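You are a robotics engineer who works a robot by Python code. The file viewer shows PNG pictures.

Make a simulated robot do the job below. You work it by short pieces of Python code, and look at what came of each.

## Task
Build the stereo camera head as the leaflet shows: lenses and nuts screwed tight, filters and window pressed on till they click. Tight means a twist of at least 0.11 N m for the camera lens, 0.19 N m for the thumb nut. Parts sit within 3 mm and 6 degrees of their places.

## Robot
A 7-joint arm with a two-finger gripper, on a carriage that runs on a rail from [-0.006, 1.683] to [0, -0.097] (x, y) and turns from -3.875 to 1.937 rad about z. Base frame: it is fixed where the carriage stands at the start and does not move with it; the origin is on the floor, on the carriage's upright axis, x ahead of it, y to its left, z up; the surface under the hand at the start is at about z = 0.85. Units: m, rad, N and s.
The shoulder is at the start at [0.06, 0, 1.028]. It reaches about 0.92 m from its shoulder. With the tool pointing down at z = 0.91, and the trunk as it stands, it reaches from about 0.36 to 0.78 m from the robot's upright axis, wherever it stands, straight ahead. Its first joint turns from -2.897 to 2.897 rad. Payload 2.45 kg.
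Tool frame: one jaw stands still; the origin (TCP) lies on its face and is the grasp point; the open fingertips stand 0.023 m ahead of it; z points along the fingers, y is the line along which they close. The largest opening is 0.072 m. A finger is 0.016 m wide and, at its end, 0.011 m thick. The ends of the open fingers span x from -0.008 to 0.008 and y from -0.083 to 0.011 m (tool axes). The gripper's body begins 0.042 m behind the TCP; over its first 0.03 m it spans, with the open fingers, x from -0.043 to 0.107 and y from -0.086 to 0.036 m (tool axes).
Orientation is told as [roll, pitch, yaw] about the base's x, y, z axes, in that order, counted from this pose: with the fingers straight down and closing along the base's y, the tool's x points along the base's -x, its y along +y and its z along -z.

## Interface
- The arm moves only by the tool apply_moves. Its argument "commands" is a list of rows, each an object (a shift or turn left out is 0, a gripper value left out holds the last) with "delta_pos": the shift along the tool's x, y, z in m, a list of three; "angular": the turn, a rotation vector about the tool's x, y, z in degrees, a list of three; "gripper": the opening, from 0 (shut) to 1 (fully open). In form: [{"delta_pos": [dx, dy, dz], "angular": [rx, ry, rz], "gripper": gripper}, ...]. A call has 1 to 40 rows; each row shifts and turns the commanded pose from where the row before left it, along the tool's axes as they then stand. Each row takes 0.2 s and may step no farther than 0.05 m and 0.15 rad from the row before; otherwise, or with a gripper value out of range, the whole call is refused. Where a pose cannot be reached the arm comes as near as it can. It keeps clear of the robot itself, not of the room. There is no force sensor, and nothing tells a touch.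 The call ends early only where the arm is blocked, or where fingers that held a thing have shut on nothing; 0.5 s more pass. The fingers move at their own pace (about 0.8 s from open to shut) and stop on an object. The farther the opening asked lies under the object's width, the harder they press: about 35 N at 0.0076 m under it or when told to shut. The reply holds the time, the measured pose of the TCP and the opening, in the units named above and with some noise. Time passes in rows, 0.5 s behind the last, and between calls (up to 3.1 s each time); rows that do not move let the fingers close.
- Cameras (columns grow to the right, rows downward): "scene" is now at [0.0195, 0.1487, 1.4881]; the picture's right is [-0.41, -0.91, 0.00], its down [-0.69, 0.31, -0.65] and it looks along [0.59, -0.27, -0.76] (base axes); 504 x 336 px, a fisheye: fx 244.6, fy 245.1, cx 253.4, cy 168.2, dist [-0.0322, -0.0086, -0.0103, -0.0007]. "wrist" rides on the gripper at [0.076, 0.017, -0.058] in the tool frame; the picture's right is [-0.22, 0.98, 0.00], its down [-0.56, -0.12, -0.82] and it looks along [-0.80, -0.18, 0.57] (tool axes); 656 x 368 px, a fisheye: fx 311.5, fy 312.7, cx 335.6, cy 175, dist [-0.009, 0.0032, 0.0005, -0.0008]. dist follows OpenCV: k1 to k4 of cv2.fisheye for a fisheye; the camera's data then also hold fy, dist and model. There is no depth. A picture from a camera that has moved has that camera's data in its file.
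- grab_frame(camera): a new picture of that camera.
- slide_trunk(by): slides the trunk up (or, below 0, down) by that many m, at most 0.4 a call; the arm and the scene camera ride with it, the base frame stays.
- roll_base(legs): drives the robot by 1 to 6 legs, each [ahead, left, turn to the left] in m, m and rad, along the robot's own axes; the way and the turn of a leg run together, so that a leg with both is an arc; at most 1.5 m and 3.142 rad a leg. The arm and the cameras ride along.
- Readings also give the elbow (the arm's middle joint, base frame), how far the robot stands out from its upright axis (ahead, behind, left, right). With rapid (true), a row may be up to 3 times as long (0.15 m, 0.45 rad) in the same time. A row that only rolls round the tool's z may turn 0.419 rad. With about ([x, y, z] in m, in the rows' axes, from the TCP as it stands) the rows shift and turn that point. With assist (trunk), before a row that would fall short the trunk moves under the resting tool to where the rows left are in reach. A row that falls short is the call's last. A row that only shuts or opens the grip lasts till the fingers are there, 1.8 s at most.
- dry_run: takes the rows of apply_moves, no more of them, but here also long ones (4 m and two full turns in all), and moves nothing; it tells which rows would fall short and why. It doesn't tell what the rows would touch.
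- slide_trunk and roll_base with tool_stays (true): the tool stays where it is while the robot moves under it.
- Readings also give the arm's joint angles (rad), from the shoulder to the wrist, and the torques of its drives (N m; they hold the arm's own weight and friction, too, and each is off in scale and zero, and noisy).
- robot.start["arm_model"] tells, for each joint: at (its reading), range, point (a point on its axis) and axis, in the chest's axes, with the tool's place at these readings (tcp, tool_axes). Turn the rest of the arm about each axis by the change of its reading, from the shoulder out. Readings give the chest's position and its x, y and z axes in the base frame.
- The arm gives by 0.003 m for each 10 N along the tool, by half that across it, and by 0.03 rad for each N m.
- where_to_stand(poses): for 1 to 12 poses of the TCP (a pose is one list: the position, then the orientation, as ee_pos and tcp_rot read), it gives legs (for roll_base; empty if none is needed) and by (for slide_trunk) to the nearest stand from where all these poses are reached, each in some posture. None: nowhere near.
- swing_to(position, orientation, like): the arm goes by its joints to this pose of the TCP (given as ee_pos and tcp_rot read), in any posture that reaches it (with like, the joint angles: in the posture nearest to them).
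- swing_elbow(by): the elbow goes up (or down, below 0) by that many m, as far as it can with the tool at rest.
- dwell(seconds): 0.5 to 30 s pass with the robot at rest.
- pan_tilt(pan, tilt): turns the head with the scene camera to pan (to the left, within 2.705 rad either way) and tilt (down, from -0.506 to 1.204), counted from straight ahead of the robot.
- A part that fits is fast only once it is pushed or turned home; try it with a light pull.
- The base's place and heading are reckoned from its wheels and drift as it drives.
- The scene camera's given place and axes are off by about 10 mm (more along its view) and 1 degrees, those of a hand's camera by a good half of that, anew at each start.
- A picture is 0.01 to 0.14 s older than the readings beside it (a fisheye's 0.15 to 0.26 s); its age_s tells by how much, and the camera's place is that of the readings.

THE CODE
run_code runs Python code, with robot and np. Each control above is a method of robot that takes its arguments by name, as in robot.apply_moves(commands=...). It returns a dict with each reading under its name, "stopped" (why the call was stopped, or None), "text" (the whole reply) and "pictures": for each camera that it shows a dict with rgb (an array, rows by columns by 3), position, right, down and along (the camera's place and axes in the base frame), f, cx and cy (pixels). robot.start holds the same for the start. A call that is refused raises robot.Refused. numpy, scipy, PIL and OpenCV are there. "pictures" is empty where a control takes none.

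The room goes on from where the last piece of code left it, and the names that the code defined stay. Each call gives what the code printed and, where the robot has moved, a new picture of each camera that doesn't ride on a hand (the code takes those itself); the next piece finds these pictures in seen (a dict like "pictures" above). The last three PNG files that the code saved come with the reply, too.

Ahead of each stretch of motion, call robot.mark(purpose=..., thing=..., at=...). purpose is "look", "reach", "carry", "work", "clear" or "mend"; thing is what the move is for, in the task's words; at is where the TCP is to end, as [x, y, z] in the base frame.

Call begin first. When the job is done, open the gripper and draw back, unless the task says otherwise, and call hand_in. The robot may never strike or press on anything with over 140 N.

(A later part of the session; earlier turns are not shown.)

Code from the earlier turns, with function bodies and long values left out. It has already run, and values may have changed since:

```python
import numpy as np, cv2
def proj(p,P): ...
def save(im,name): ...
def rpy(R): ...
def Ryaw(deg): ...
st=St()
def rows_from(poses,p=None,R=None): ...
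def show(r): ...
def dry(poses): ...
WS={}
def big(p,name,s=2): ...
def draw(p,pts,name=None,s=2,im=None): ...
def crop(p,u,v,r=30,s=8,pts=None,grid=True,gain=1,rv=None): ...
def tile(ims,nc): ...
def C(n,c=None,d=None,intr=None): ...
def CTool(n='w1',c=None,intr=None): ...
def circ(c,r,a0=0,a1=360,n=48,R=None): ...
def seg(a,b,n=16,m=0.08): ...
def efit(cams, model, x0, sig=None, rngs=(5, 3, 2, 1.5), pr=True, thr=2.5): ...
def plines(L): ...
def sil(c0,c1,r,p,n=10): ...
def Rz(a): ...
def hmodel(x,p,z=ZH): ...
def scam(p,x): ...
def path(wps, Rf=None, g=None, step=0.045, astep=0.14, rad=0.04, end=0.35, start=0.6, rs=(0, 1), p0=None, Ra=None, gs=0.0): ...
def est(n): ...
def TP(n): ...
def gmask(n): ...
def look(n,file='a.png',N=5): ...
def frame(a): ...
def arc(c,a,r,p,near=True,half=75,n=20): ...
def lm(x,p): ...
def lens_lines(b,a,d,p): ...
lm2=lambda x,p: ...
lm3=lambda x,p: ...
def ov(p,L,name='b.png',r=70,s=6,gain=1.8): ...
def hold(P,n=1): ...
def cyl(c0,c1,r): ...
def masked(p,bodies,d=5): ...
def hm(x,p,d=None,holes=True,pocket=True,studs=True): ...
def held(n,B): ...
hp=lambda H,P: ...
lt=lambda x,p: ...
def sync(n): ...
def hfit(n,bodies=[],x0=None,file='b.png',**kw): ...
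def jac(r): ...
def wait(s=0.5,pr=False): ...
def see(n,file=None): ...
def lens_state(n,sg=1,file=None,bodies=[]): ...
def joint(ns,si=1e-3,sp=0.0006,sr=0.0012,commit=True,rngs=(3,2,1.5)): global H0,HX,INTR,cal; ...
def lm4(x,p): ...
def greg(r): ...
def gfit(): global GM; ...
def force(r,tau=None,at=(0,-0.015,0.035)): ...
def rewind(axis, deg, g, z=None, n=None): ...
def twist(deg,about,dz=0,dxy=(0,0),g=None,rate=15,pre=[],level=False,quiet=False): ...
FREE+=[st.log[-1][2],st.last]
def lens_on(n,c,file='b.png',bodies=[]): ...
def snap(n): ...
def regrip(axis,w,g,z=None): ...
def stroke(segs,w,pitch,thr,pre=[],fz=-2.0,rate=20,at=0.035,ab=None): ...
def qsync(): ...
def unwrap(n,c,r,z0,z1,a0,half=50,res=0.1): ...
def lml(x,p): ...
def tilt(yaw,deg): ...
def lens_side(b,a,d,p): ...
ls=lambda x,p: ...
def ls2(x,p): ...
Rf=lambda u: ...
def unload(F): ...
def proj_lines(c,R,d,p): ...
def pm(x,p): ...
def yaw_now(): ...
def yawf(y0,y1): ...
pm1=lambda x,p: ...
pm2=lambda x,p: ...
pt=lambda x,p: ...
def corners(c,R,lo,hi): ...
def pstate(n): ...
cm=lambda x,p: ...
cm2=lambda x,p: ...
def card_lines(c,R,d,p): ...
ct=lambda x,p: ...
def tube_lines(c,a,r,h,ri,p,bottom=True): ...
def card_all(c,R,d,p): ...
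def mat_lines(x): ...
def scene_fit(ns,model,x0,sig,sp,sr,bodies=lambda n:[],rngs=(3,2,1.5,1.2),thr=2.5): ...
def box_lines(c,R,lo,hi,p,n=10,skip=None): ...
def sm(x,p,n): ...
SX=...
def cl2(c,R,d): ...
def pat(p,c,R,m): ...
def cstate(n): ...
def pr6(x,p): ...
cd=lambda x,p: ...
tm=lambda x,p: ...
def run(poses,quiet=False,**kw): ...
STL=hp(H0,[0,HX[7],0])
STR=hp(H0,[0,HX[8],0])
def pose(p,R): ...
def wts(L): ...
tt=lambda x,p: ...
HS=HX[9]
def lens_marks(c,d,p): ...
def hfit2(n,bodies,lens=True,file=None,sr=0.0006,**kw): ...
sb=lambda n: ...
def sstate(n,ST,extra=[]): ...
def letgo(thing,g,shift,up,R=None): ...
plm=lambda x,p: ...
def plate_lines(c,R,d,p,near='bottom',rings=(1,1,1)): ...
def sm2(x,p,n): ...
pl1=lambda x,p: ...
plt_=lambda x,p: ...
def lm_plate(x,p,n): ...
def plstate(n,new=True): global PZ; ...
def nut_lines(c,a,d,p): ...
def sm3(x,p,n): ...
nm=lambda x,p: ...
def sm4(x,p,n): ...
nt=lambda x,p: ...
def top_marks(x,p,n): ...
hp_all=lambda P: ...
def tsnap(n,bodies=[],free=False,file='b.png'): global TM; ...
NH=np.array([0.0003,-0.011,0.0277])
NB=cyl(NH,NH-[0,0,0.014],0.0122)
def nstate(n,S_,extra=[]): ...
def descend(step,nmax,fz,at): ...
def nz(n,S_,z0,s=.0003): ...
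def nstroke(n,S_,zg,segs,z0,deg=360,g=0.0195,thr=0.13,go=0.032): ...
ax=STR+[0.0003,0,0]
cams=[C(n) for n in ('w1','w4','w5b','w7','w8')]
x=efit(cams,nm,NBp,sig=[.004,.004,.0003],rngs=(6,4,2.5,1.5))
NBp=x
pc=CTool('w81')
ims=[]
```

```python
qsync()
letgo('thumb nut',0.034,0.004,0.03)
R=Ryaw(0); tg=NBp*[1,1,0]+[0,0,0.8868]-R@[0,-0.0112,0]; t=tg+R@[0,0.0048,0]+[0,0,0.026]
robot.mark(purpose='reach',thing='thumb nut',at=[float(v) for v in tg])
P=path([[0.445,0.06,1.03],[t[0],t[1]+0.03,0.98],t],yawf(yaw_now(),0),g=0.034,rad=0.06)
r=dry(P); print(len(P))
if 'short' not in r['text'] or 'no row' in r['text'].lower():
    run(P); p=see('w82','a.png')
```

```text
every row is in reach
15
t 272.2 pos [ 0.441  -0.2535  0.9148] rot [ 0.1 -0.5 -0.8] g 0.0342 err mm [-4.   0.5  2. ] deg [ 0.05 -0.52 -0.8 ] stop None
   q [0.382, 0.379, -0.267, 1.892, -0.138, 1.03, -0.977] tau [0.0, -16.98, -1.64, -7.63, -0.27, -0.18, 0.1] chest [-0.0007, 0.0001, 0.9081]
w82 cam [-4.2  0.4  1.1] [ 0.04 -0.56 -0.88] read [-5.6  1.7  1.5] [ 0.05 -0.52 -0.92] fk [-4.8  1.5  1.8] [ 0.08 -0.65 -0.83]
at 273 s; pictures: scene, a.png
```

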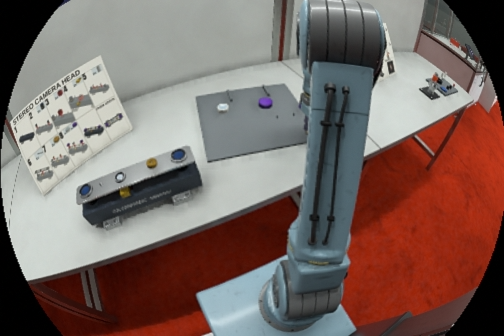

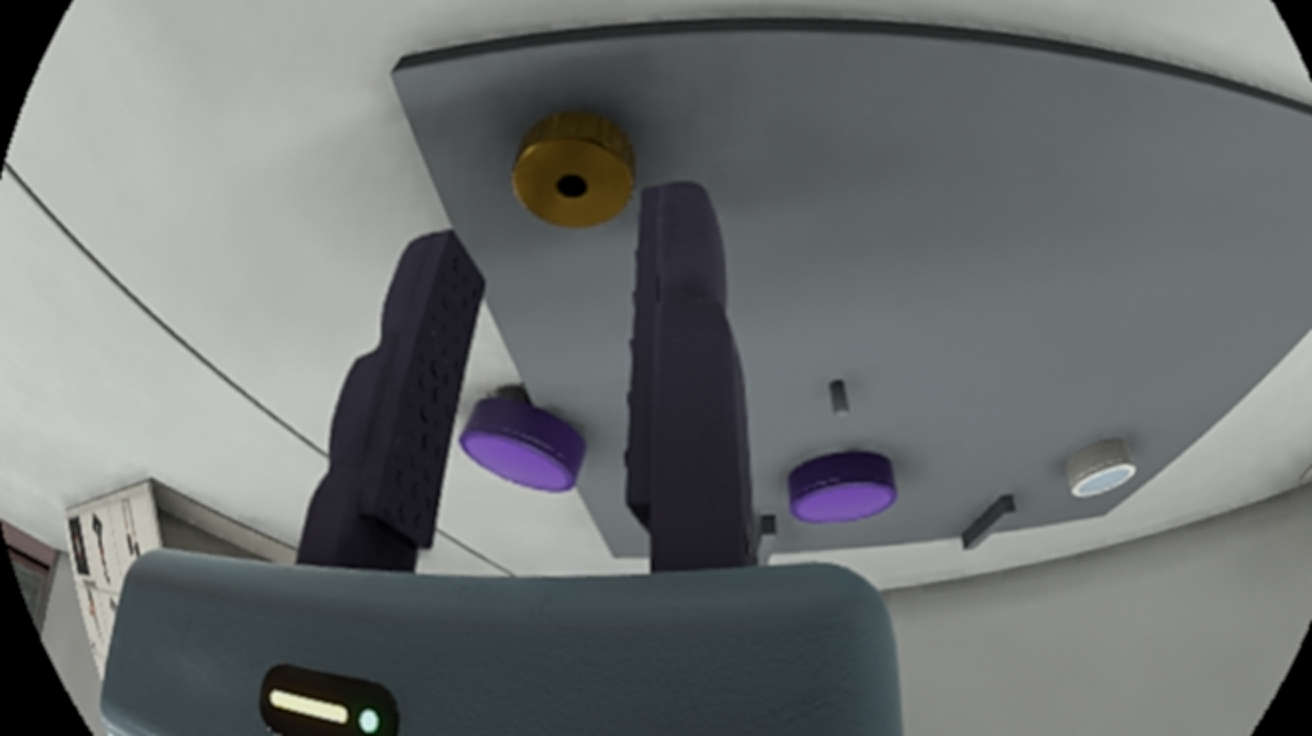

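```python
p=C('w82'); x=efit([p],nm,NBp*[1,1,0]+[0,0,0.8581],sig=[.004,.004,.0005],rngs=(8,5,3,2,1.5)); x2=efit([p],nm,x,sig=[.004,.004,.004],rngs=(3,2,1.5))
tp,tR=TP('w82'); print(tp,(x-tp)@tR,(x2-tp)@tR)
save(tile([ov(p,nm(x,p),None,r=45,s=5),crop(p,262,220,r=45,s=5,gain=1.5)],2),'a.png')
save(draw(p,{str(i):P for i,P in enumerate(plines(mat_lines(SX)))}),'b.png'); print(SX)
```

```text
fit [ 0.443  -0.2705  0.8592] sd*1e3 [0.13 0.07 0.17] n 87 rms 0.32
fit [ 0.4427 -0.2704  0.8595] sd*1e3 [0.13 0.07 0.18] n 87 rms 0.3
[ 0.4402 -0.2531  0.9141] [-0.0025 -0.0174  0.0549] [-0.0022 -0.0173  0.0546]
[ 0.4752  0.0503  0.8581 -0.1755  0.5666 -0.0079  1.2907  0.0086  0.0108
  0.0139  0.6057 -0.0629  0.0068  0.0301  0.0031  0.6741 -0.0713  0.0185
  0.0165]
at 273 s; pictures: a.png, b.png
```

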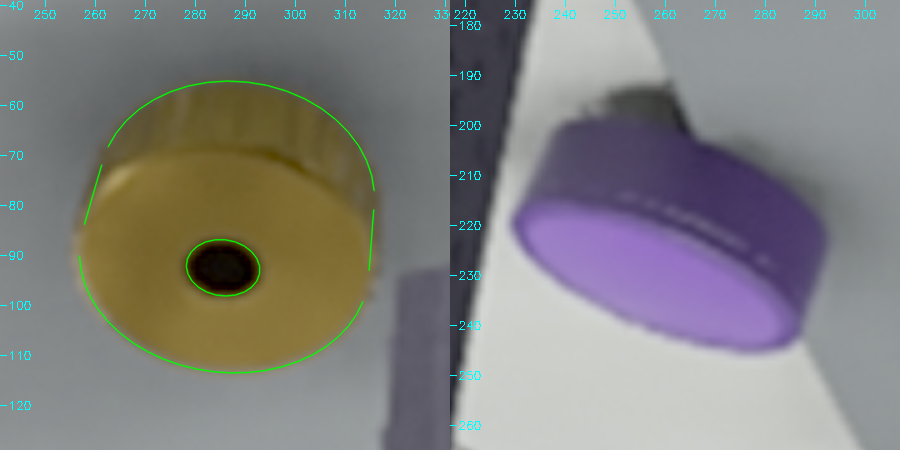

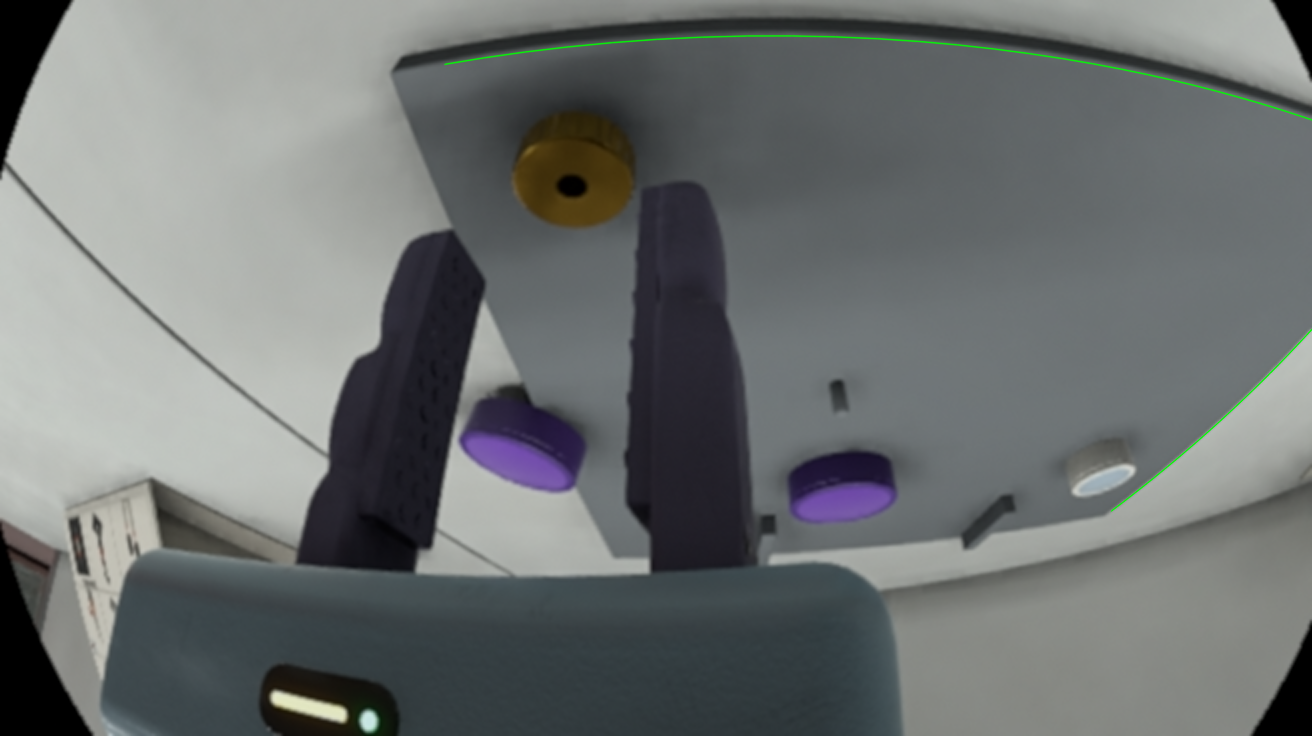

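```python
x=efit([p],nm,np.r_[0.444,-0.2707,0.8581],sig=[.004,.004,.00001],rngs=(3,2,1.5)); NBp=x
sync('w82'); R=Ryaw(0); tg=NBp*[1,1,0]+[0,0,0.887]-R@[0,-0.0112,0]; t=tg+R@[0,0.0045,0]
a=st.p.copy(); t1=t-0.2*(t-a)*[1,1,0]
run([(t1+[0,0,0.014],R,None),(t1+[0,0,0.004],R,None),(t1,R,None)])
p=see('w83','b.png'); x=efit([p],nm,NBp,sig=[.004,.004,.00001],rngs=(6,4,2,1.5)); x2=efit([p],nm,x,sig=[.004,.004,.004],rngs=(3,2,1.5))
tp,tR=TP('w83'); print(tp,(x-tp)@tR,(x2-tp)@tR); ov(p,nm(x,p),'a.png',r=60)
```

```text
fit [ 0.4438 -0.2709  0.8581] sd*1e3 [0.03 0.03 0.01] n 87 rms 0.35
t 273.6 pos [ 0.4436 -0.2546  0.8886] rot [0.  0.1 0.1] g 0.0342 err mm [0.5 0.1 1.6] deg [-0.    0.06  0.06] stop None
   q [0.356, 0.429, -0.295, 1.915, -0.093, 0.958, -0.991] tau [0.08, -18.23, -1.81, -6.94, -0.09, -0.1, 0.05] chest [-0.0007, -0.0, 0.9079]
w83 cam [ 3.1  1.8 -0.5] [-0.18  0.01  0.01] read [0.6 0.1 1.8] [-0.11  0.06  0.06] fk [-0.1  1.  -0.1] [-0.14  0.14  0.05]
fit [ 0.4456 -0.2708  0.8581] sd*1e3 [0.04 0.04 0.01] n 70 rms 0.39
fit [ 0.4441 -0.2702  0.8596] sd*1e3 [0.12 0.06 0.13] n 78 rms 0.32
[ 0.4452 -0.2536  0.8874] [-0.0004 -0.0171  0.0294] [ 0.0011 -0.0165  0.0279]
at 274 s; pictures: scene, b.png, a.png
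```

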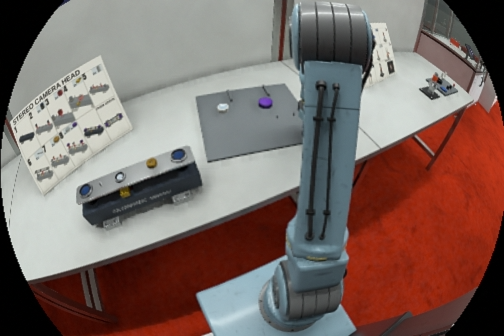

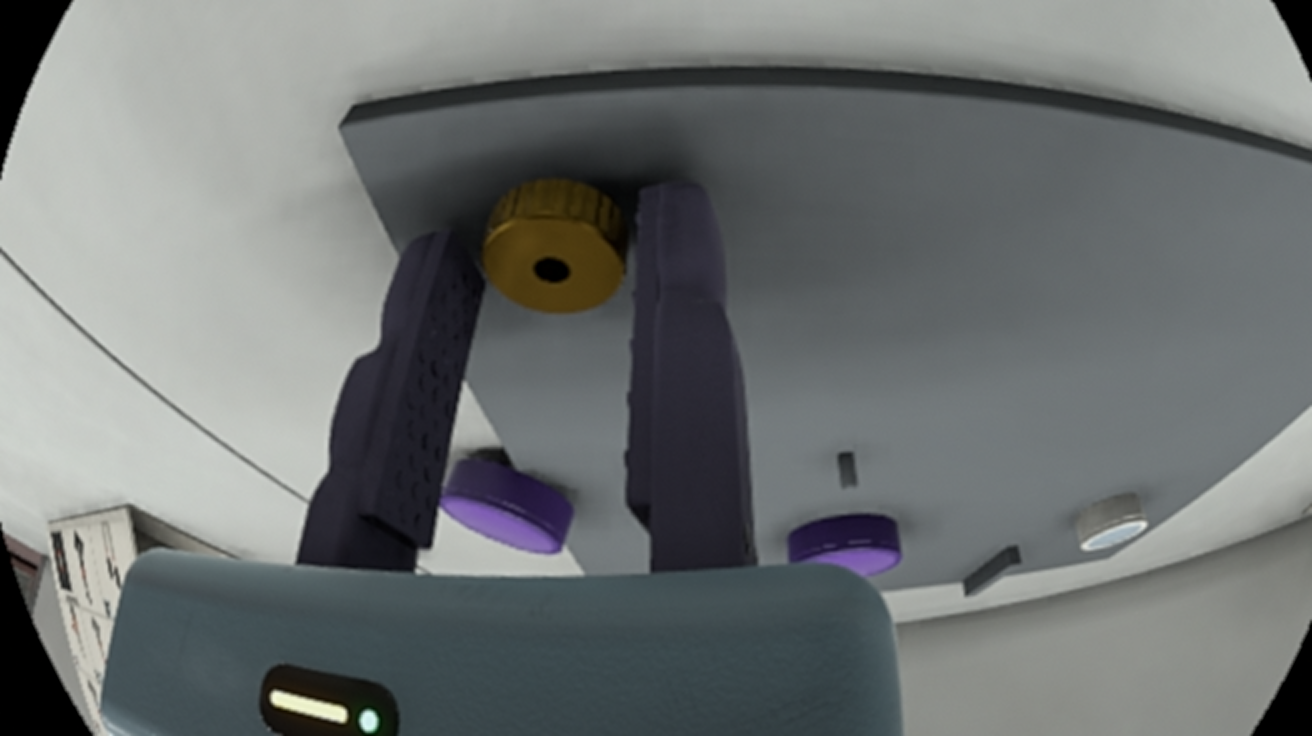

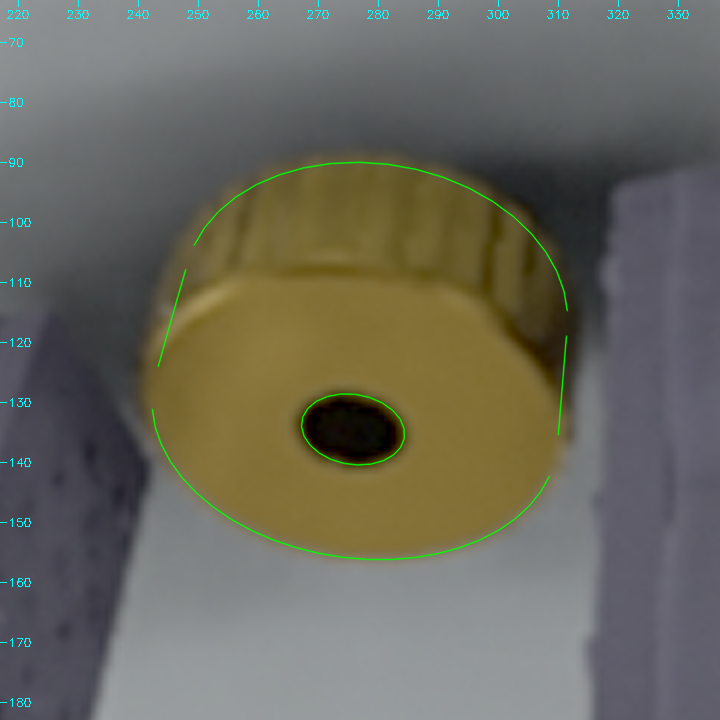

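```python
sync('w83'); t=st.p+R@[0,-0.0050,0.0002]
run([(t,R,0.028),(t,R,0.0)])
p=see('w84','b.png'); tp,tR=TP('w84'); pc=CTool('w84')
x=efit([p],nm,x,sig=[.004,.004,.00001],rngs=(6,4,2,1.5)); NH2=(x-tp)@tR; print(tp,NH2)
Z=efit([pc],nt,np.r_[NH2,0,0],sig=[.002,.002,.00001,.03,.03],rngs=(4,3,2,1.5)); print(np.degrees(Z[3:])); ov(pc,nt(Z,pc),'a.png',r=60)
print(force(st.last,st.tau))
```

```text
t 275.1 pos [ 0.4451 -0.2588  0.8866] rot [-0.1 -0.1  0.1] g 0.022 err mm [-0.1 -0.2 -0.6] deg [-0.11 -0.06  0.06] stop None
   q [0.368, 0.438, -0.293, 1.902, -0.091, 0.962, -1.004] tau [-0.17, -17.18, -1.55, -7.15, -0.07, -0.06, 0.06] chest [-0.0007, 0.0001, 0.9079]
w84 cam [ 1.  -1.2 -1. ] [-0.24  0.04  0.22] read [-0.1 -0.2 -0.6] [-0.11  0.06  0.06] fk [-1.  -0.7 -1.1] [-0.12  0.06  0.11]
fit [ 0.4455 -0.2709  0.8581] sd*1e3 [0.04 0.04 0.01] n 51 rms 0.35
[ 0.4458 -0.2594  0.8864] [ 0.0002 -0.0114  0.0283]
fit [ 0.0003 -0.0116  0.0283  0.0028  0.0138] sd*1e3 [0.07 0.13 0.01 5.49 9.31] n 55 rms 0.35
[0.1583 0.7922]
[ 0.15  0.29 -0.65  0.01]
at 276 s; pictures: scene, b.png, a.png
```

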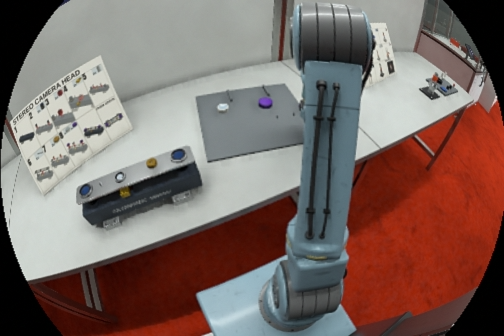

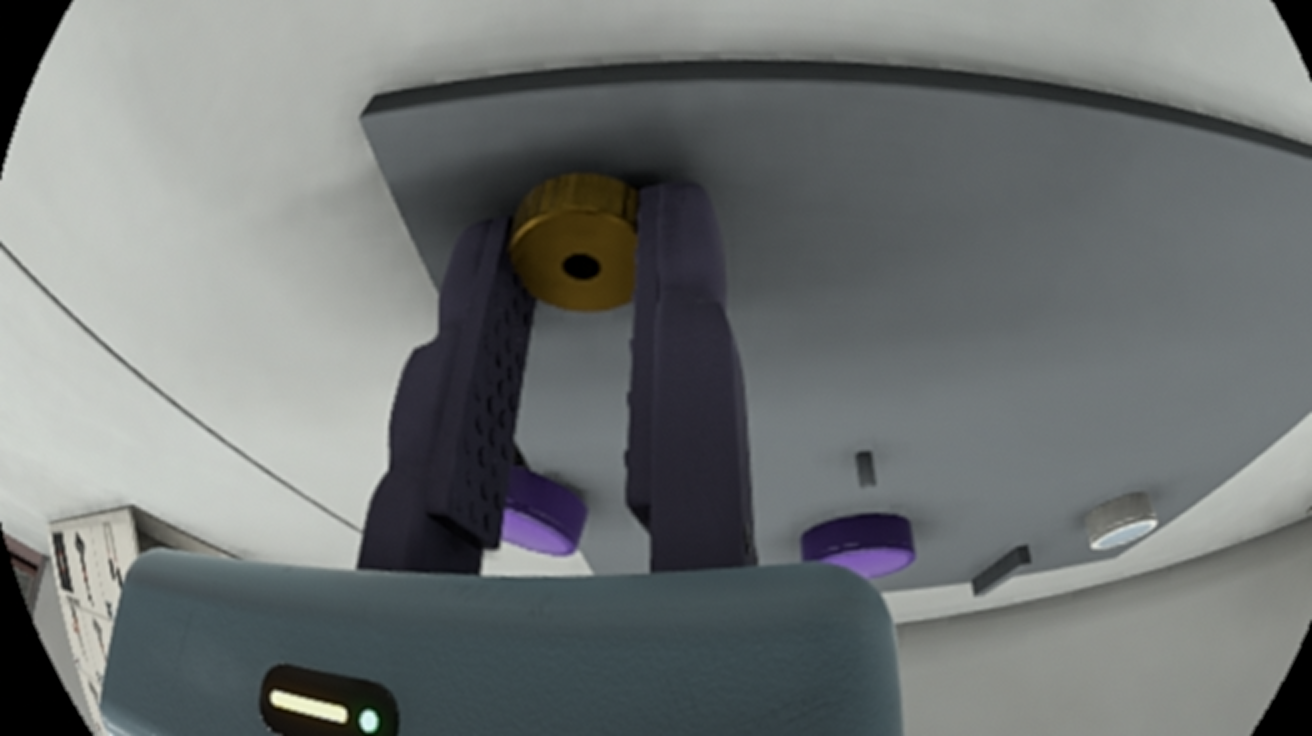

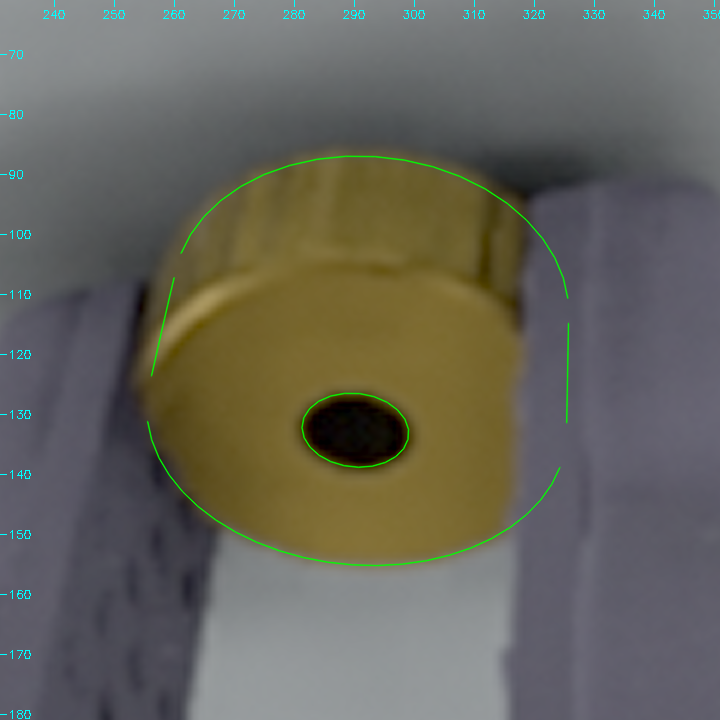

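```python
NHA=NH.copy(); NB=NB-NH+NH2; NH=NH2.copy(); sync('w84')
YB=203; R=Ryaw(YB); t=STL+[0,0,HS+0.008]-R@NH
robot.mark(purpose='carry',thing='thumb nut',at=[float(v) for v in t-[0,0,0.0155]])
a=st.p.copy()
P=path([a+[0,0.005,0.06],[0.44,0.03,1.03],t+[0,-0.01,0.028],t],yawf(0,YB),astep=0.26,rad=0.05,rs=(0.04,0.93))
r=dry(P); print(len(P))
if 'every row' in r['text']:
    run(P,rapid=True); d=nstate('w85',STL); FREE.append(st.last); big(WS['w85'],'a.png')
```

```text
every row is in reach
17
t 279.8 pos [0.4316 0.3137 1.0035] rot [  -0.1    0.  -157.2] g 0.0218 err mm [-2.1 -1.8  0.2] deg [ 0.05  0.02 -0.22] stop None
   q [-0.037, 0.492, 0.969, 1.628, -0.852, 1.478, -2.882] tau [0.53, -17.12, 3.32, -7.73, 0.17, -0.16, 0.01] chest [-0.0007, 0.0001, 0.9077]
w85 cam [-2.8 -3.7 -0. ] [ 0.13  0.05 -0.17] read [-2.1 -2.   0.3] [ 0.    0.   -0.22] fk [-2.8 -1.7  0.3] [ 0.02  0.06 -0.22]
   w85 [1.22 0.66 0.36] [ 0.02  0.01 -0.  ] med 0.11 252 [ 0.4223 -0.1064  0.0946  0.8727]
stud-nut [ 1.27  2.32 -8.48] in hand [ 1.2  0.2 -1.1] [0.2 0.1] F [-0.14 -0.08  0.87 -0.04]
at 280 s; pictures: scene, b.png, a.png
```

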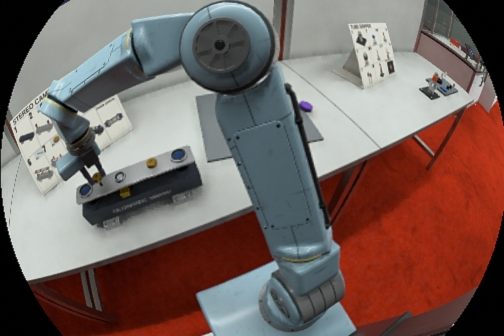

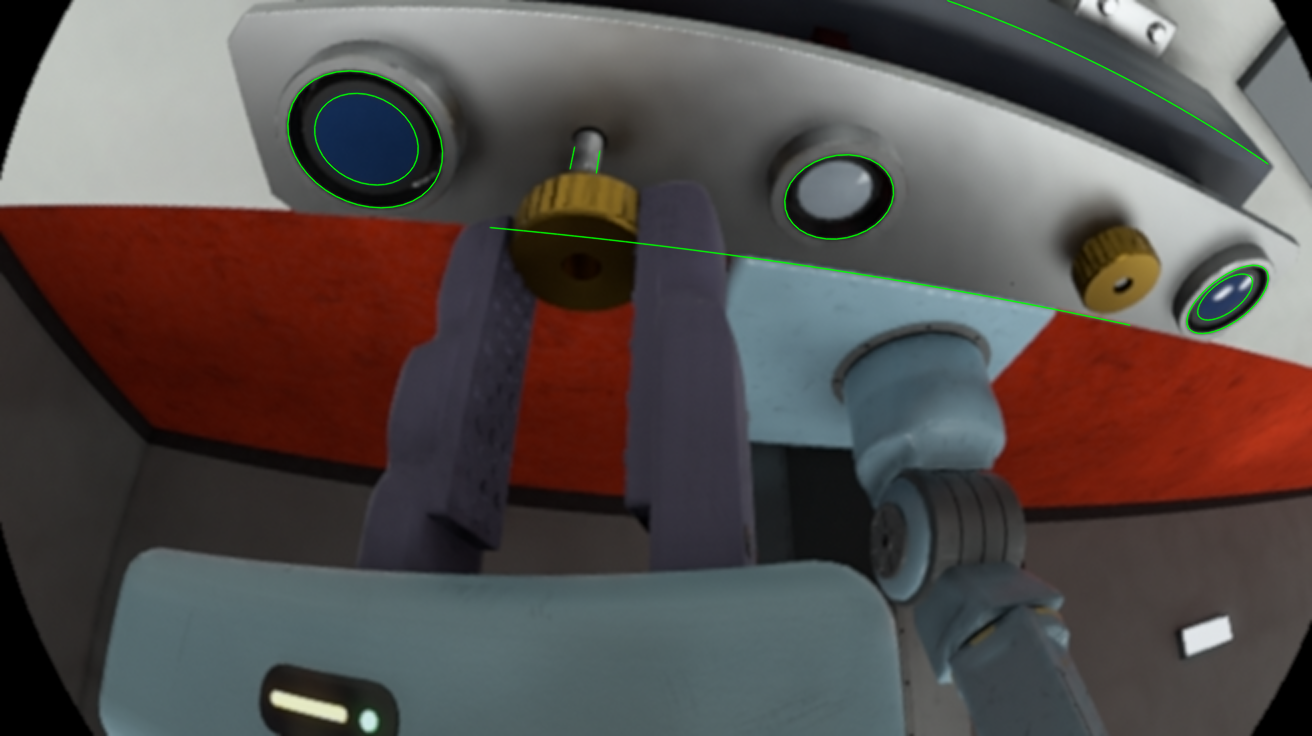

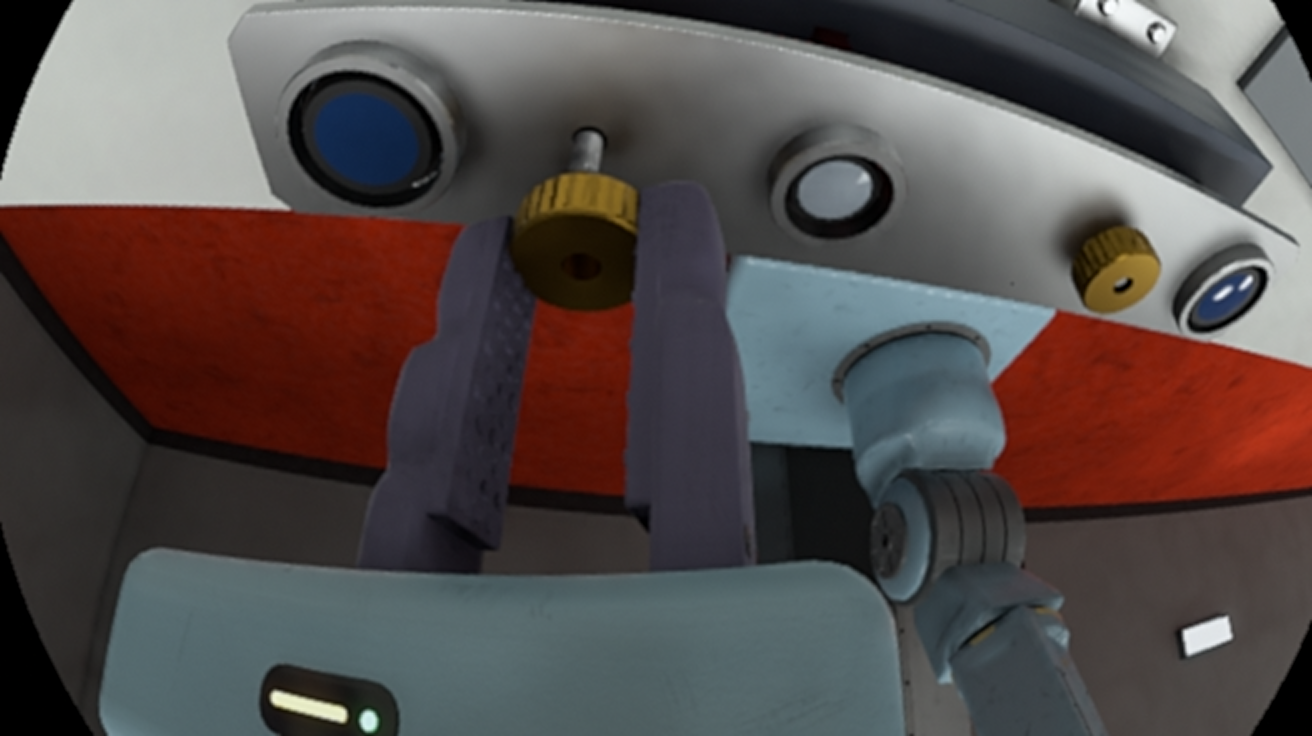

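```python
run([(st.p+np.r_[d[:2]*0.8,d[2]+0.0025],R,None)],quiet=True); d=nstate('w86',STL)
```

```text
w86 cam [-0.3  0.3  1.2] [0.15 0.06 0.41] read [-0.9  0.7  1.8] [0.   0.   0.18] fk [-1.2  0.4  0.1] [0.02 0.1  0.26]
   w86 [ 0.34 -0.4  -0.65] [ 0.01 -0.   -0.02] med 0.2 253 [ 0.4382 -0.1122  0.1248  0.8886]
stud-nut [ 0.5   0.46 -3.3 ] in hand [ 1.3  0.2 -1.2] [0.  0.2] F [ 0.02 -0.28  0.49 -0.04]
at 281 s; pictures: scene, b.png
```

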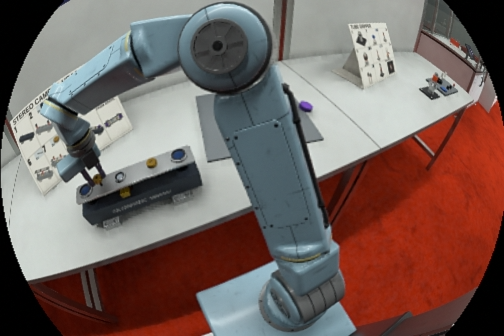

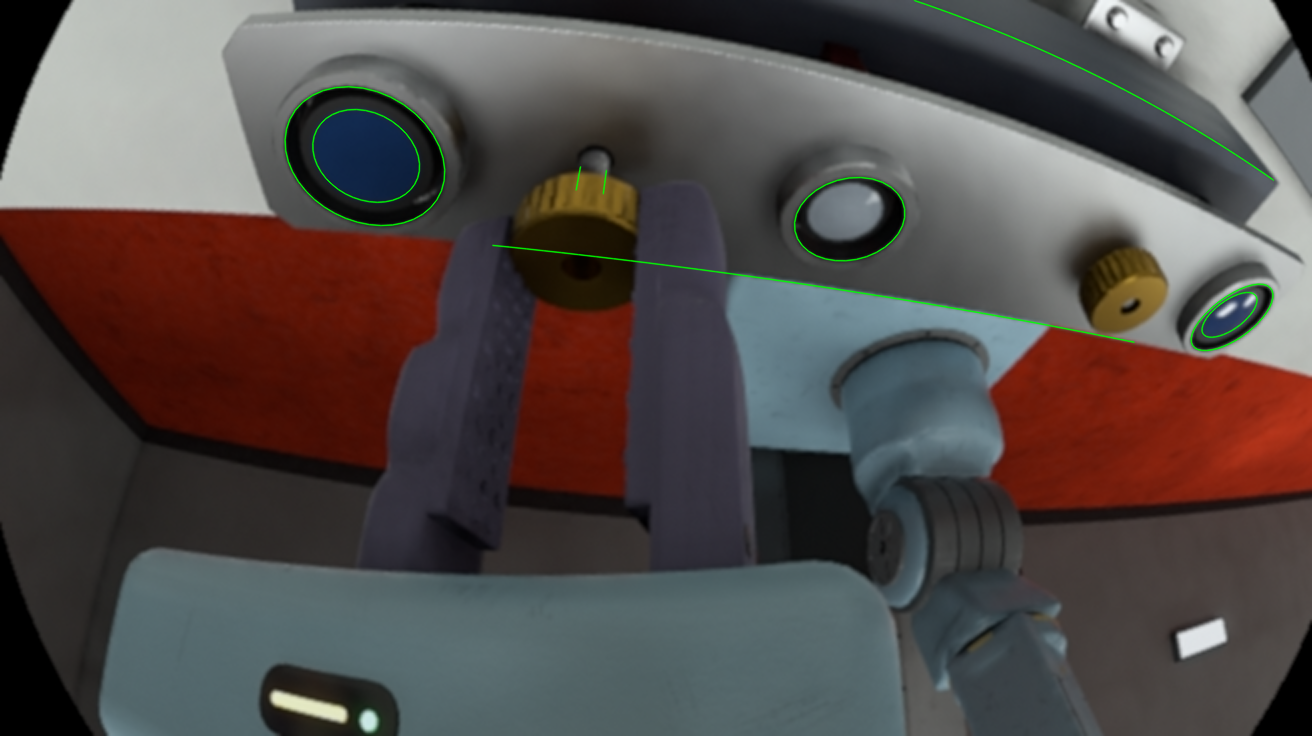

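```python
COVER='rl'
run([(st.p+np.r_[d[:2]*0.8,d[2]-0.0015],R,None)],quiet=True); F=force(st.last,at=NH); print(F)
if F[2]>-2.5:
    descend(0.0031,2,-2.5,NH)
d=nstate('w87',STL)
```

```text
[ 0.48  0.9  -2.22  0.08]
[0.4332, 0.3167, 0.9916] 0.9 [-0.37 -0.21 -0.04 -0.03]
[0.4342, 0.3162, 0.9884] 0.8 [ 2.38 -0.27 -0.97  0.02]
w87 cam [-0.6  0.5  1.1] [ 0.09  0.2  -0.1 ] read [0.5 0.8 0.7] [ 0.09  0.23 -0.11] fk [-1.2  0.7  1.1] [ 0.09  0.18 -0.07]
   w87 [ 0.23 -0.48  0.37] [-0.01 -0.   -0.01] med 0.2 252 [ 0.4444 -0.1025  0.1187  0.9355]
stud-nut [0.02 0.01 6.37] in hand [ 1.3  0.3 -1.2] [0.1 0.2] F [ 2.46 -0.39 -0.62 -0.01]
at 284 s; pictures: scene, b.png
```

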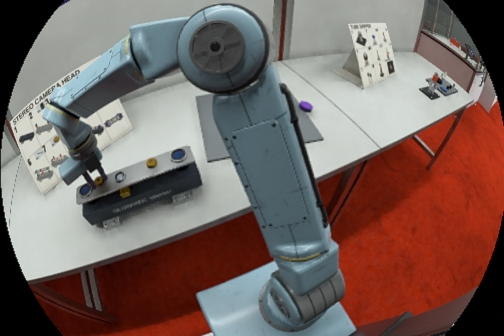

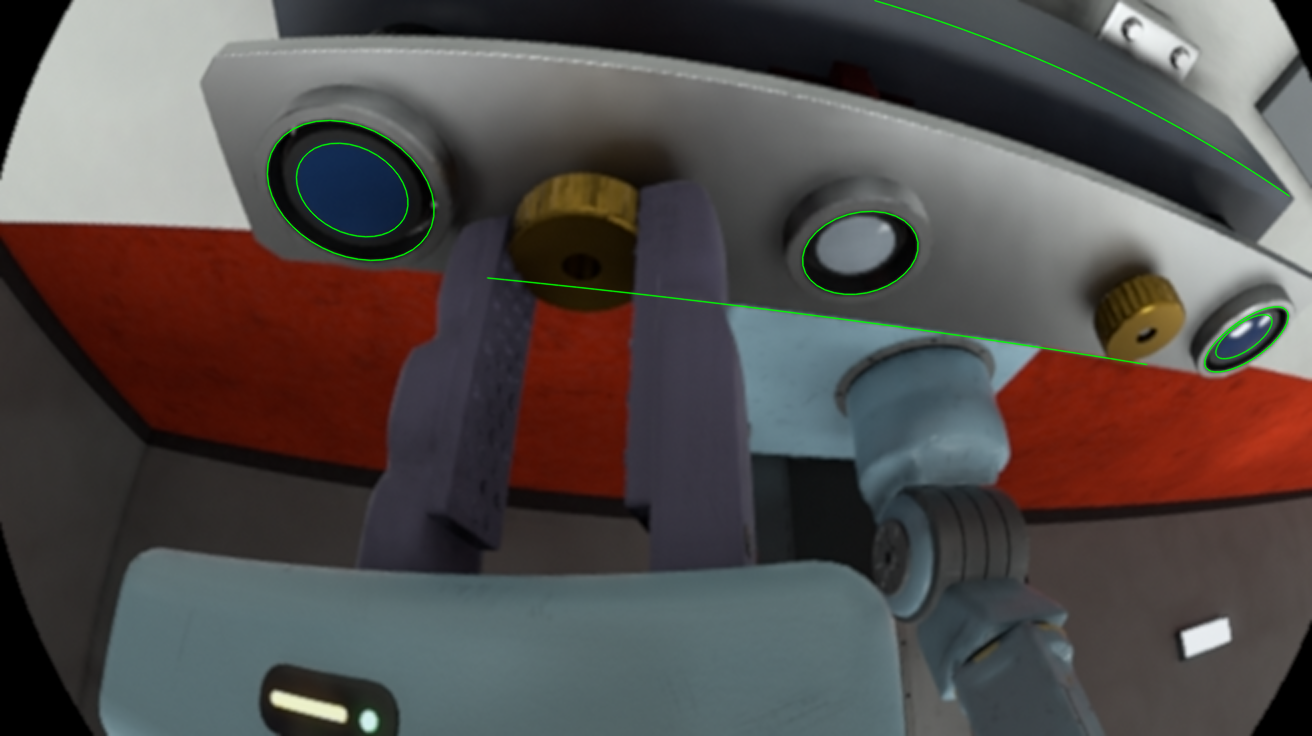

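```python
descend(0.0022,2,-2.0,NH)
robot.mark(purpose='work',thing='thumb nut',at=[0.434,0.316,0.986])
F=stroke([112,124,124],0.022,0.001,0.2,fz=-3.5,rate=22.5,at=0.0283,ab=[0,-0.0112,0.0283])
n='w88'; p=see(n); tsnap(n,[held(n,NB)]); sync(n); x=nz(n,STL,0.9584,.00001); print(force(st.last,st.tau,at=NH),st.p); ov(C(n),nm(x,C(n)),'a.png',r=60)
```

```text
[0.433, 0.3161, 0.9863] -0.4 [ 2.76  2.13 -3.31  0.01]
112 yaw 90.6 cmd 90.9 z 0.9872 q7 -1.014 tau7 0.07 F [-0.53 -0.72 -2.38 -0.  ] g 0.0218
236 yaw -33.3 cmd -33.1 z 0.9861 q7 0.972 tau7 0.11 F [-0.91  0.25 -5.17  0.04] g 0.0218
360 yaw -157.2 cmd -157.1 z 0.9865 q7 2.937 tau7 0.2 F [ 3.23  2.47 -3.51  0.08] g 0.0218
w88 cam [ 0.5 -1.3  0.4] [-0.19 -0.02 -0.29] read [-0.9  0.3  0.7] [-0.14  0.08 -0.22] fk [-1.4  0.4  0.8] [-0.13 -0.04 -0.32]
   w88 [-0.3   0.6   0.15] [ 0.04 -0.02 -0.01] med 0.18 250 [ 0.4521 -0.0987  0.1118  1.1762]
w88 nut-stud [0. 0.] gap 3.09
[ 2.92  2.19 -3.29  0.06] [0.4333 0.3156 0.9864]
at 289 s; pictures: scene, b.png, a.png
```

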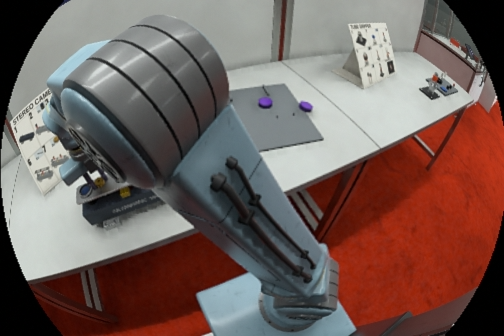

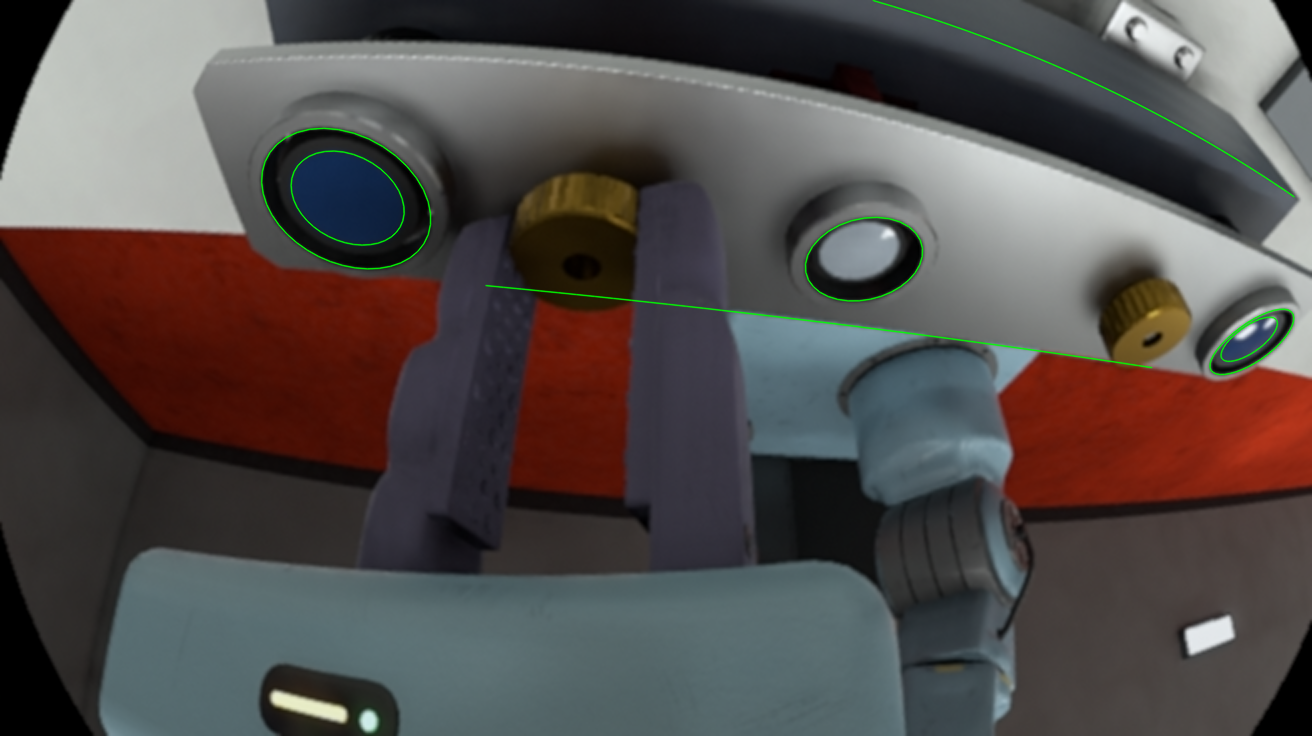

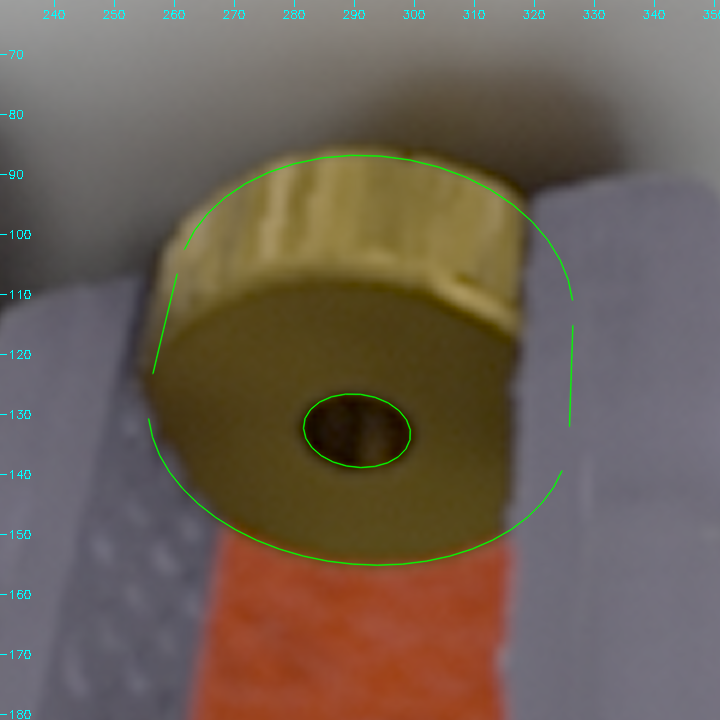

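```python
def rewind2(axis,deg,g,z):
    ab=np.array([0,-g/2,0.03]); y0=np.degrees(rpy(st.R)[2]); R=Ryaw(y0)
    t=np.r_[axis[:2],0]-R@ab; t[2]=z
    rows=rows_from([(st.p+st.R@ab,st.R,0.027),(t+R@ab,R,None)],st.p+st.R@ab,st.R); st.p,st.R=t,R
    return twist(-deg,ab,rate=23.5,pre=rows,g=g,quiet=True)
def nstroke2(n,S_,zg,segs,z0,deg=360,g=0.0195,thr=0.13,go=0.032):
    ax=S_+[0.0002,0,0]
    rewind2(ax,deg,go,zg+0.0028); qsync(); print(st.p,force(st.last),st.last['grip_width'],st.last['joint angles'])
    F=stroke(segs,0.0225,0.001,thr,pre=regrip(ax,0.0226,g,z=zg),fz=-1.5,rate=22.5,at=0.03)
    p=see(n); tsnap(n,[held(n,NB)]); sync(n); x=nz(n,S_,z0,.00001); print(force(st.last,st.tau,at=NH),st.p)
    save(ov(C(n),nm(x,C(n)),None,r=60,s=6),'a.png'); return F
F=nstroke2('w89',STL,0.9877,[180,180],0.9575,g=0.018,thr=0.2)
```

```text
[0.4356 0.3115 0.988 ] [ 0.01 -0.21 -0.77  0.  ] 0.0321 [-0.037, 0.504, 0.953, 1.658, -0.845, 1.424, -2.857]
180 yaw 22.4 cmd 22.8 z 0.9876 q7 0.087 tau7 0.08 F [3.22 1.92 0.47 0.07] g 0.0223
360 yaw -157.1 cmd -157.2 z 0.9856 q7 2.955 tau7 0.13 F [ 2.68  1.25 -2.64  0.06] g 0.0223
w89 cam [ 0.5 -0.1  1.1] [-0.06  0.16 -0.1 ] read [-0.3  0.4 -0.7] [-0.19  0.17 -0.09] fk [-0.2  0.5  0.2] [-0.18  0.25 -0.23]
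   w89 [0.4  0.3  0.64] [ 0.01 -0.01 -0.05] med 0.19 252 [ 0.4269 -0.0756  0.1069  1.0834]
w89 nut-stud [0. 0.] gap 2.16
[ 2.73  1.38 -2.35  0.01] [0.4343 0.3159 0.9873]
at 299 s; pictures: scene, b.png, a.png
```

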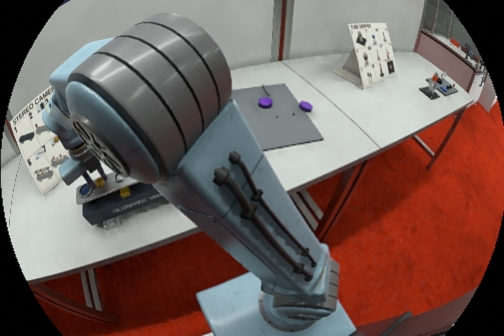

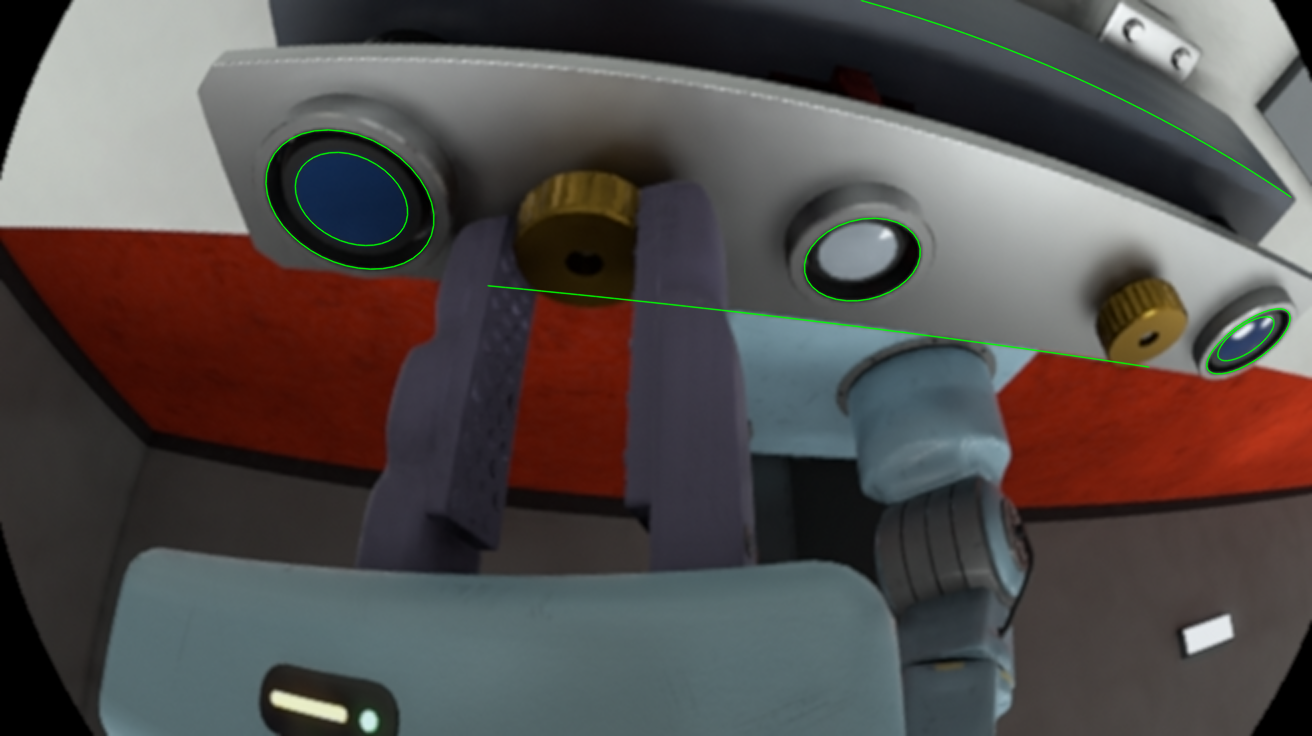

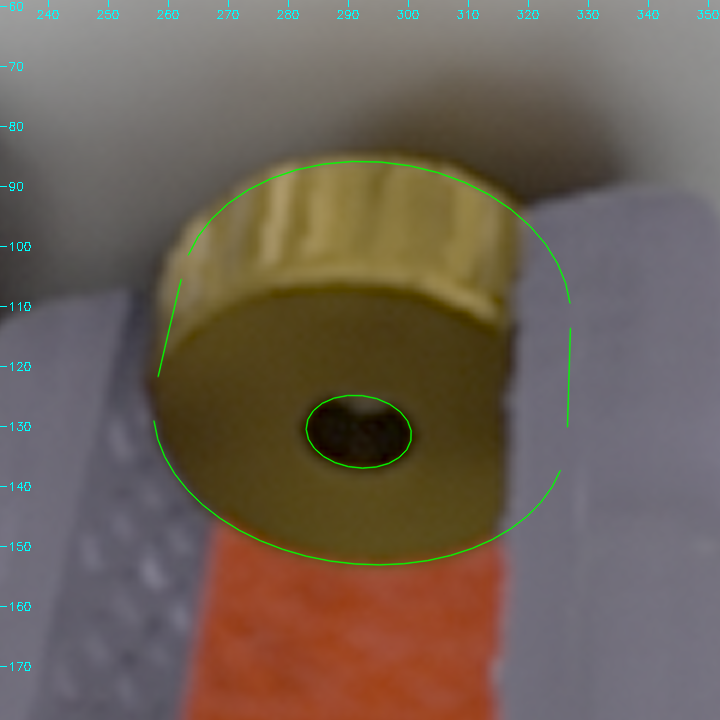

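```python
F=nstroke2('w90',STL,0.9877,[180,180],0.9565,g=0.018,thr=0.2)
```

```text
[0.436  0.3108 0.9896] [-0.17 -0.02 -0.26  0.03] 0.0325 [-0.042, 0.503, 0.946, 1.655, -0.843, 1.428, -2.866]
180 yaw 22.7 cmd 23.0 z 0.9874 q7 0.08 tau7 0.08 F [ 1.4   1.93 -0.08  0.08] g 0.0224
360 yaw -157.3 cmd -157.0 z 0.9859 q7 2.943 tau7 0.13 F [ 2.87  0.57 -1.9   0.02] g 0.0224
w90 cam [0.1 0.6 1.2] [-0.01  0.34 -0.25] read [-0.5  1.4 -0.5] [ 0.07  0.28 -0.26] fk [0.5 1.2 1.1] [ 0.07  0.27 -0.29]
   w90 [ 0.75 -0.48  0.69] [-0.02 -0.01 -0.02] med 0.19 251 [ 0.4345 -0.1013  0.1006  1.0198]
w90 nut-stud [0. 0.] gap 1.12
[ 3.09  0.91 -2.34  0.04] [0.4345 0.3159 0.9876]
at 308 s; pictures: scene, b.png, a.png
```

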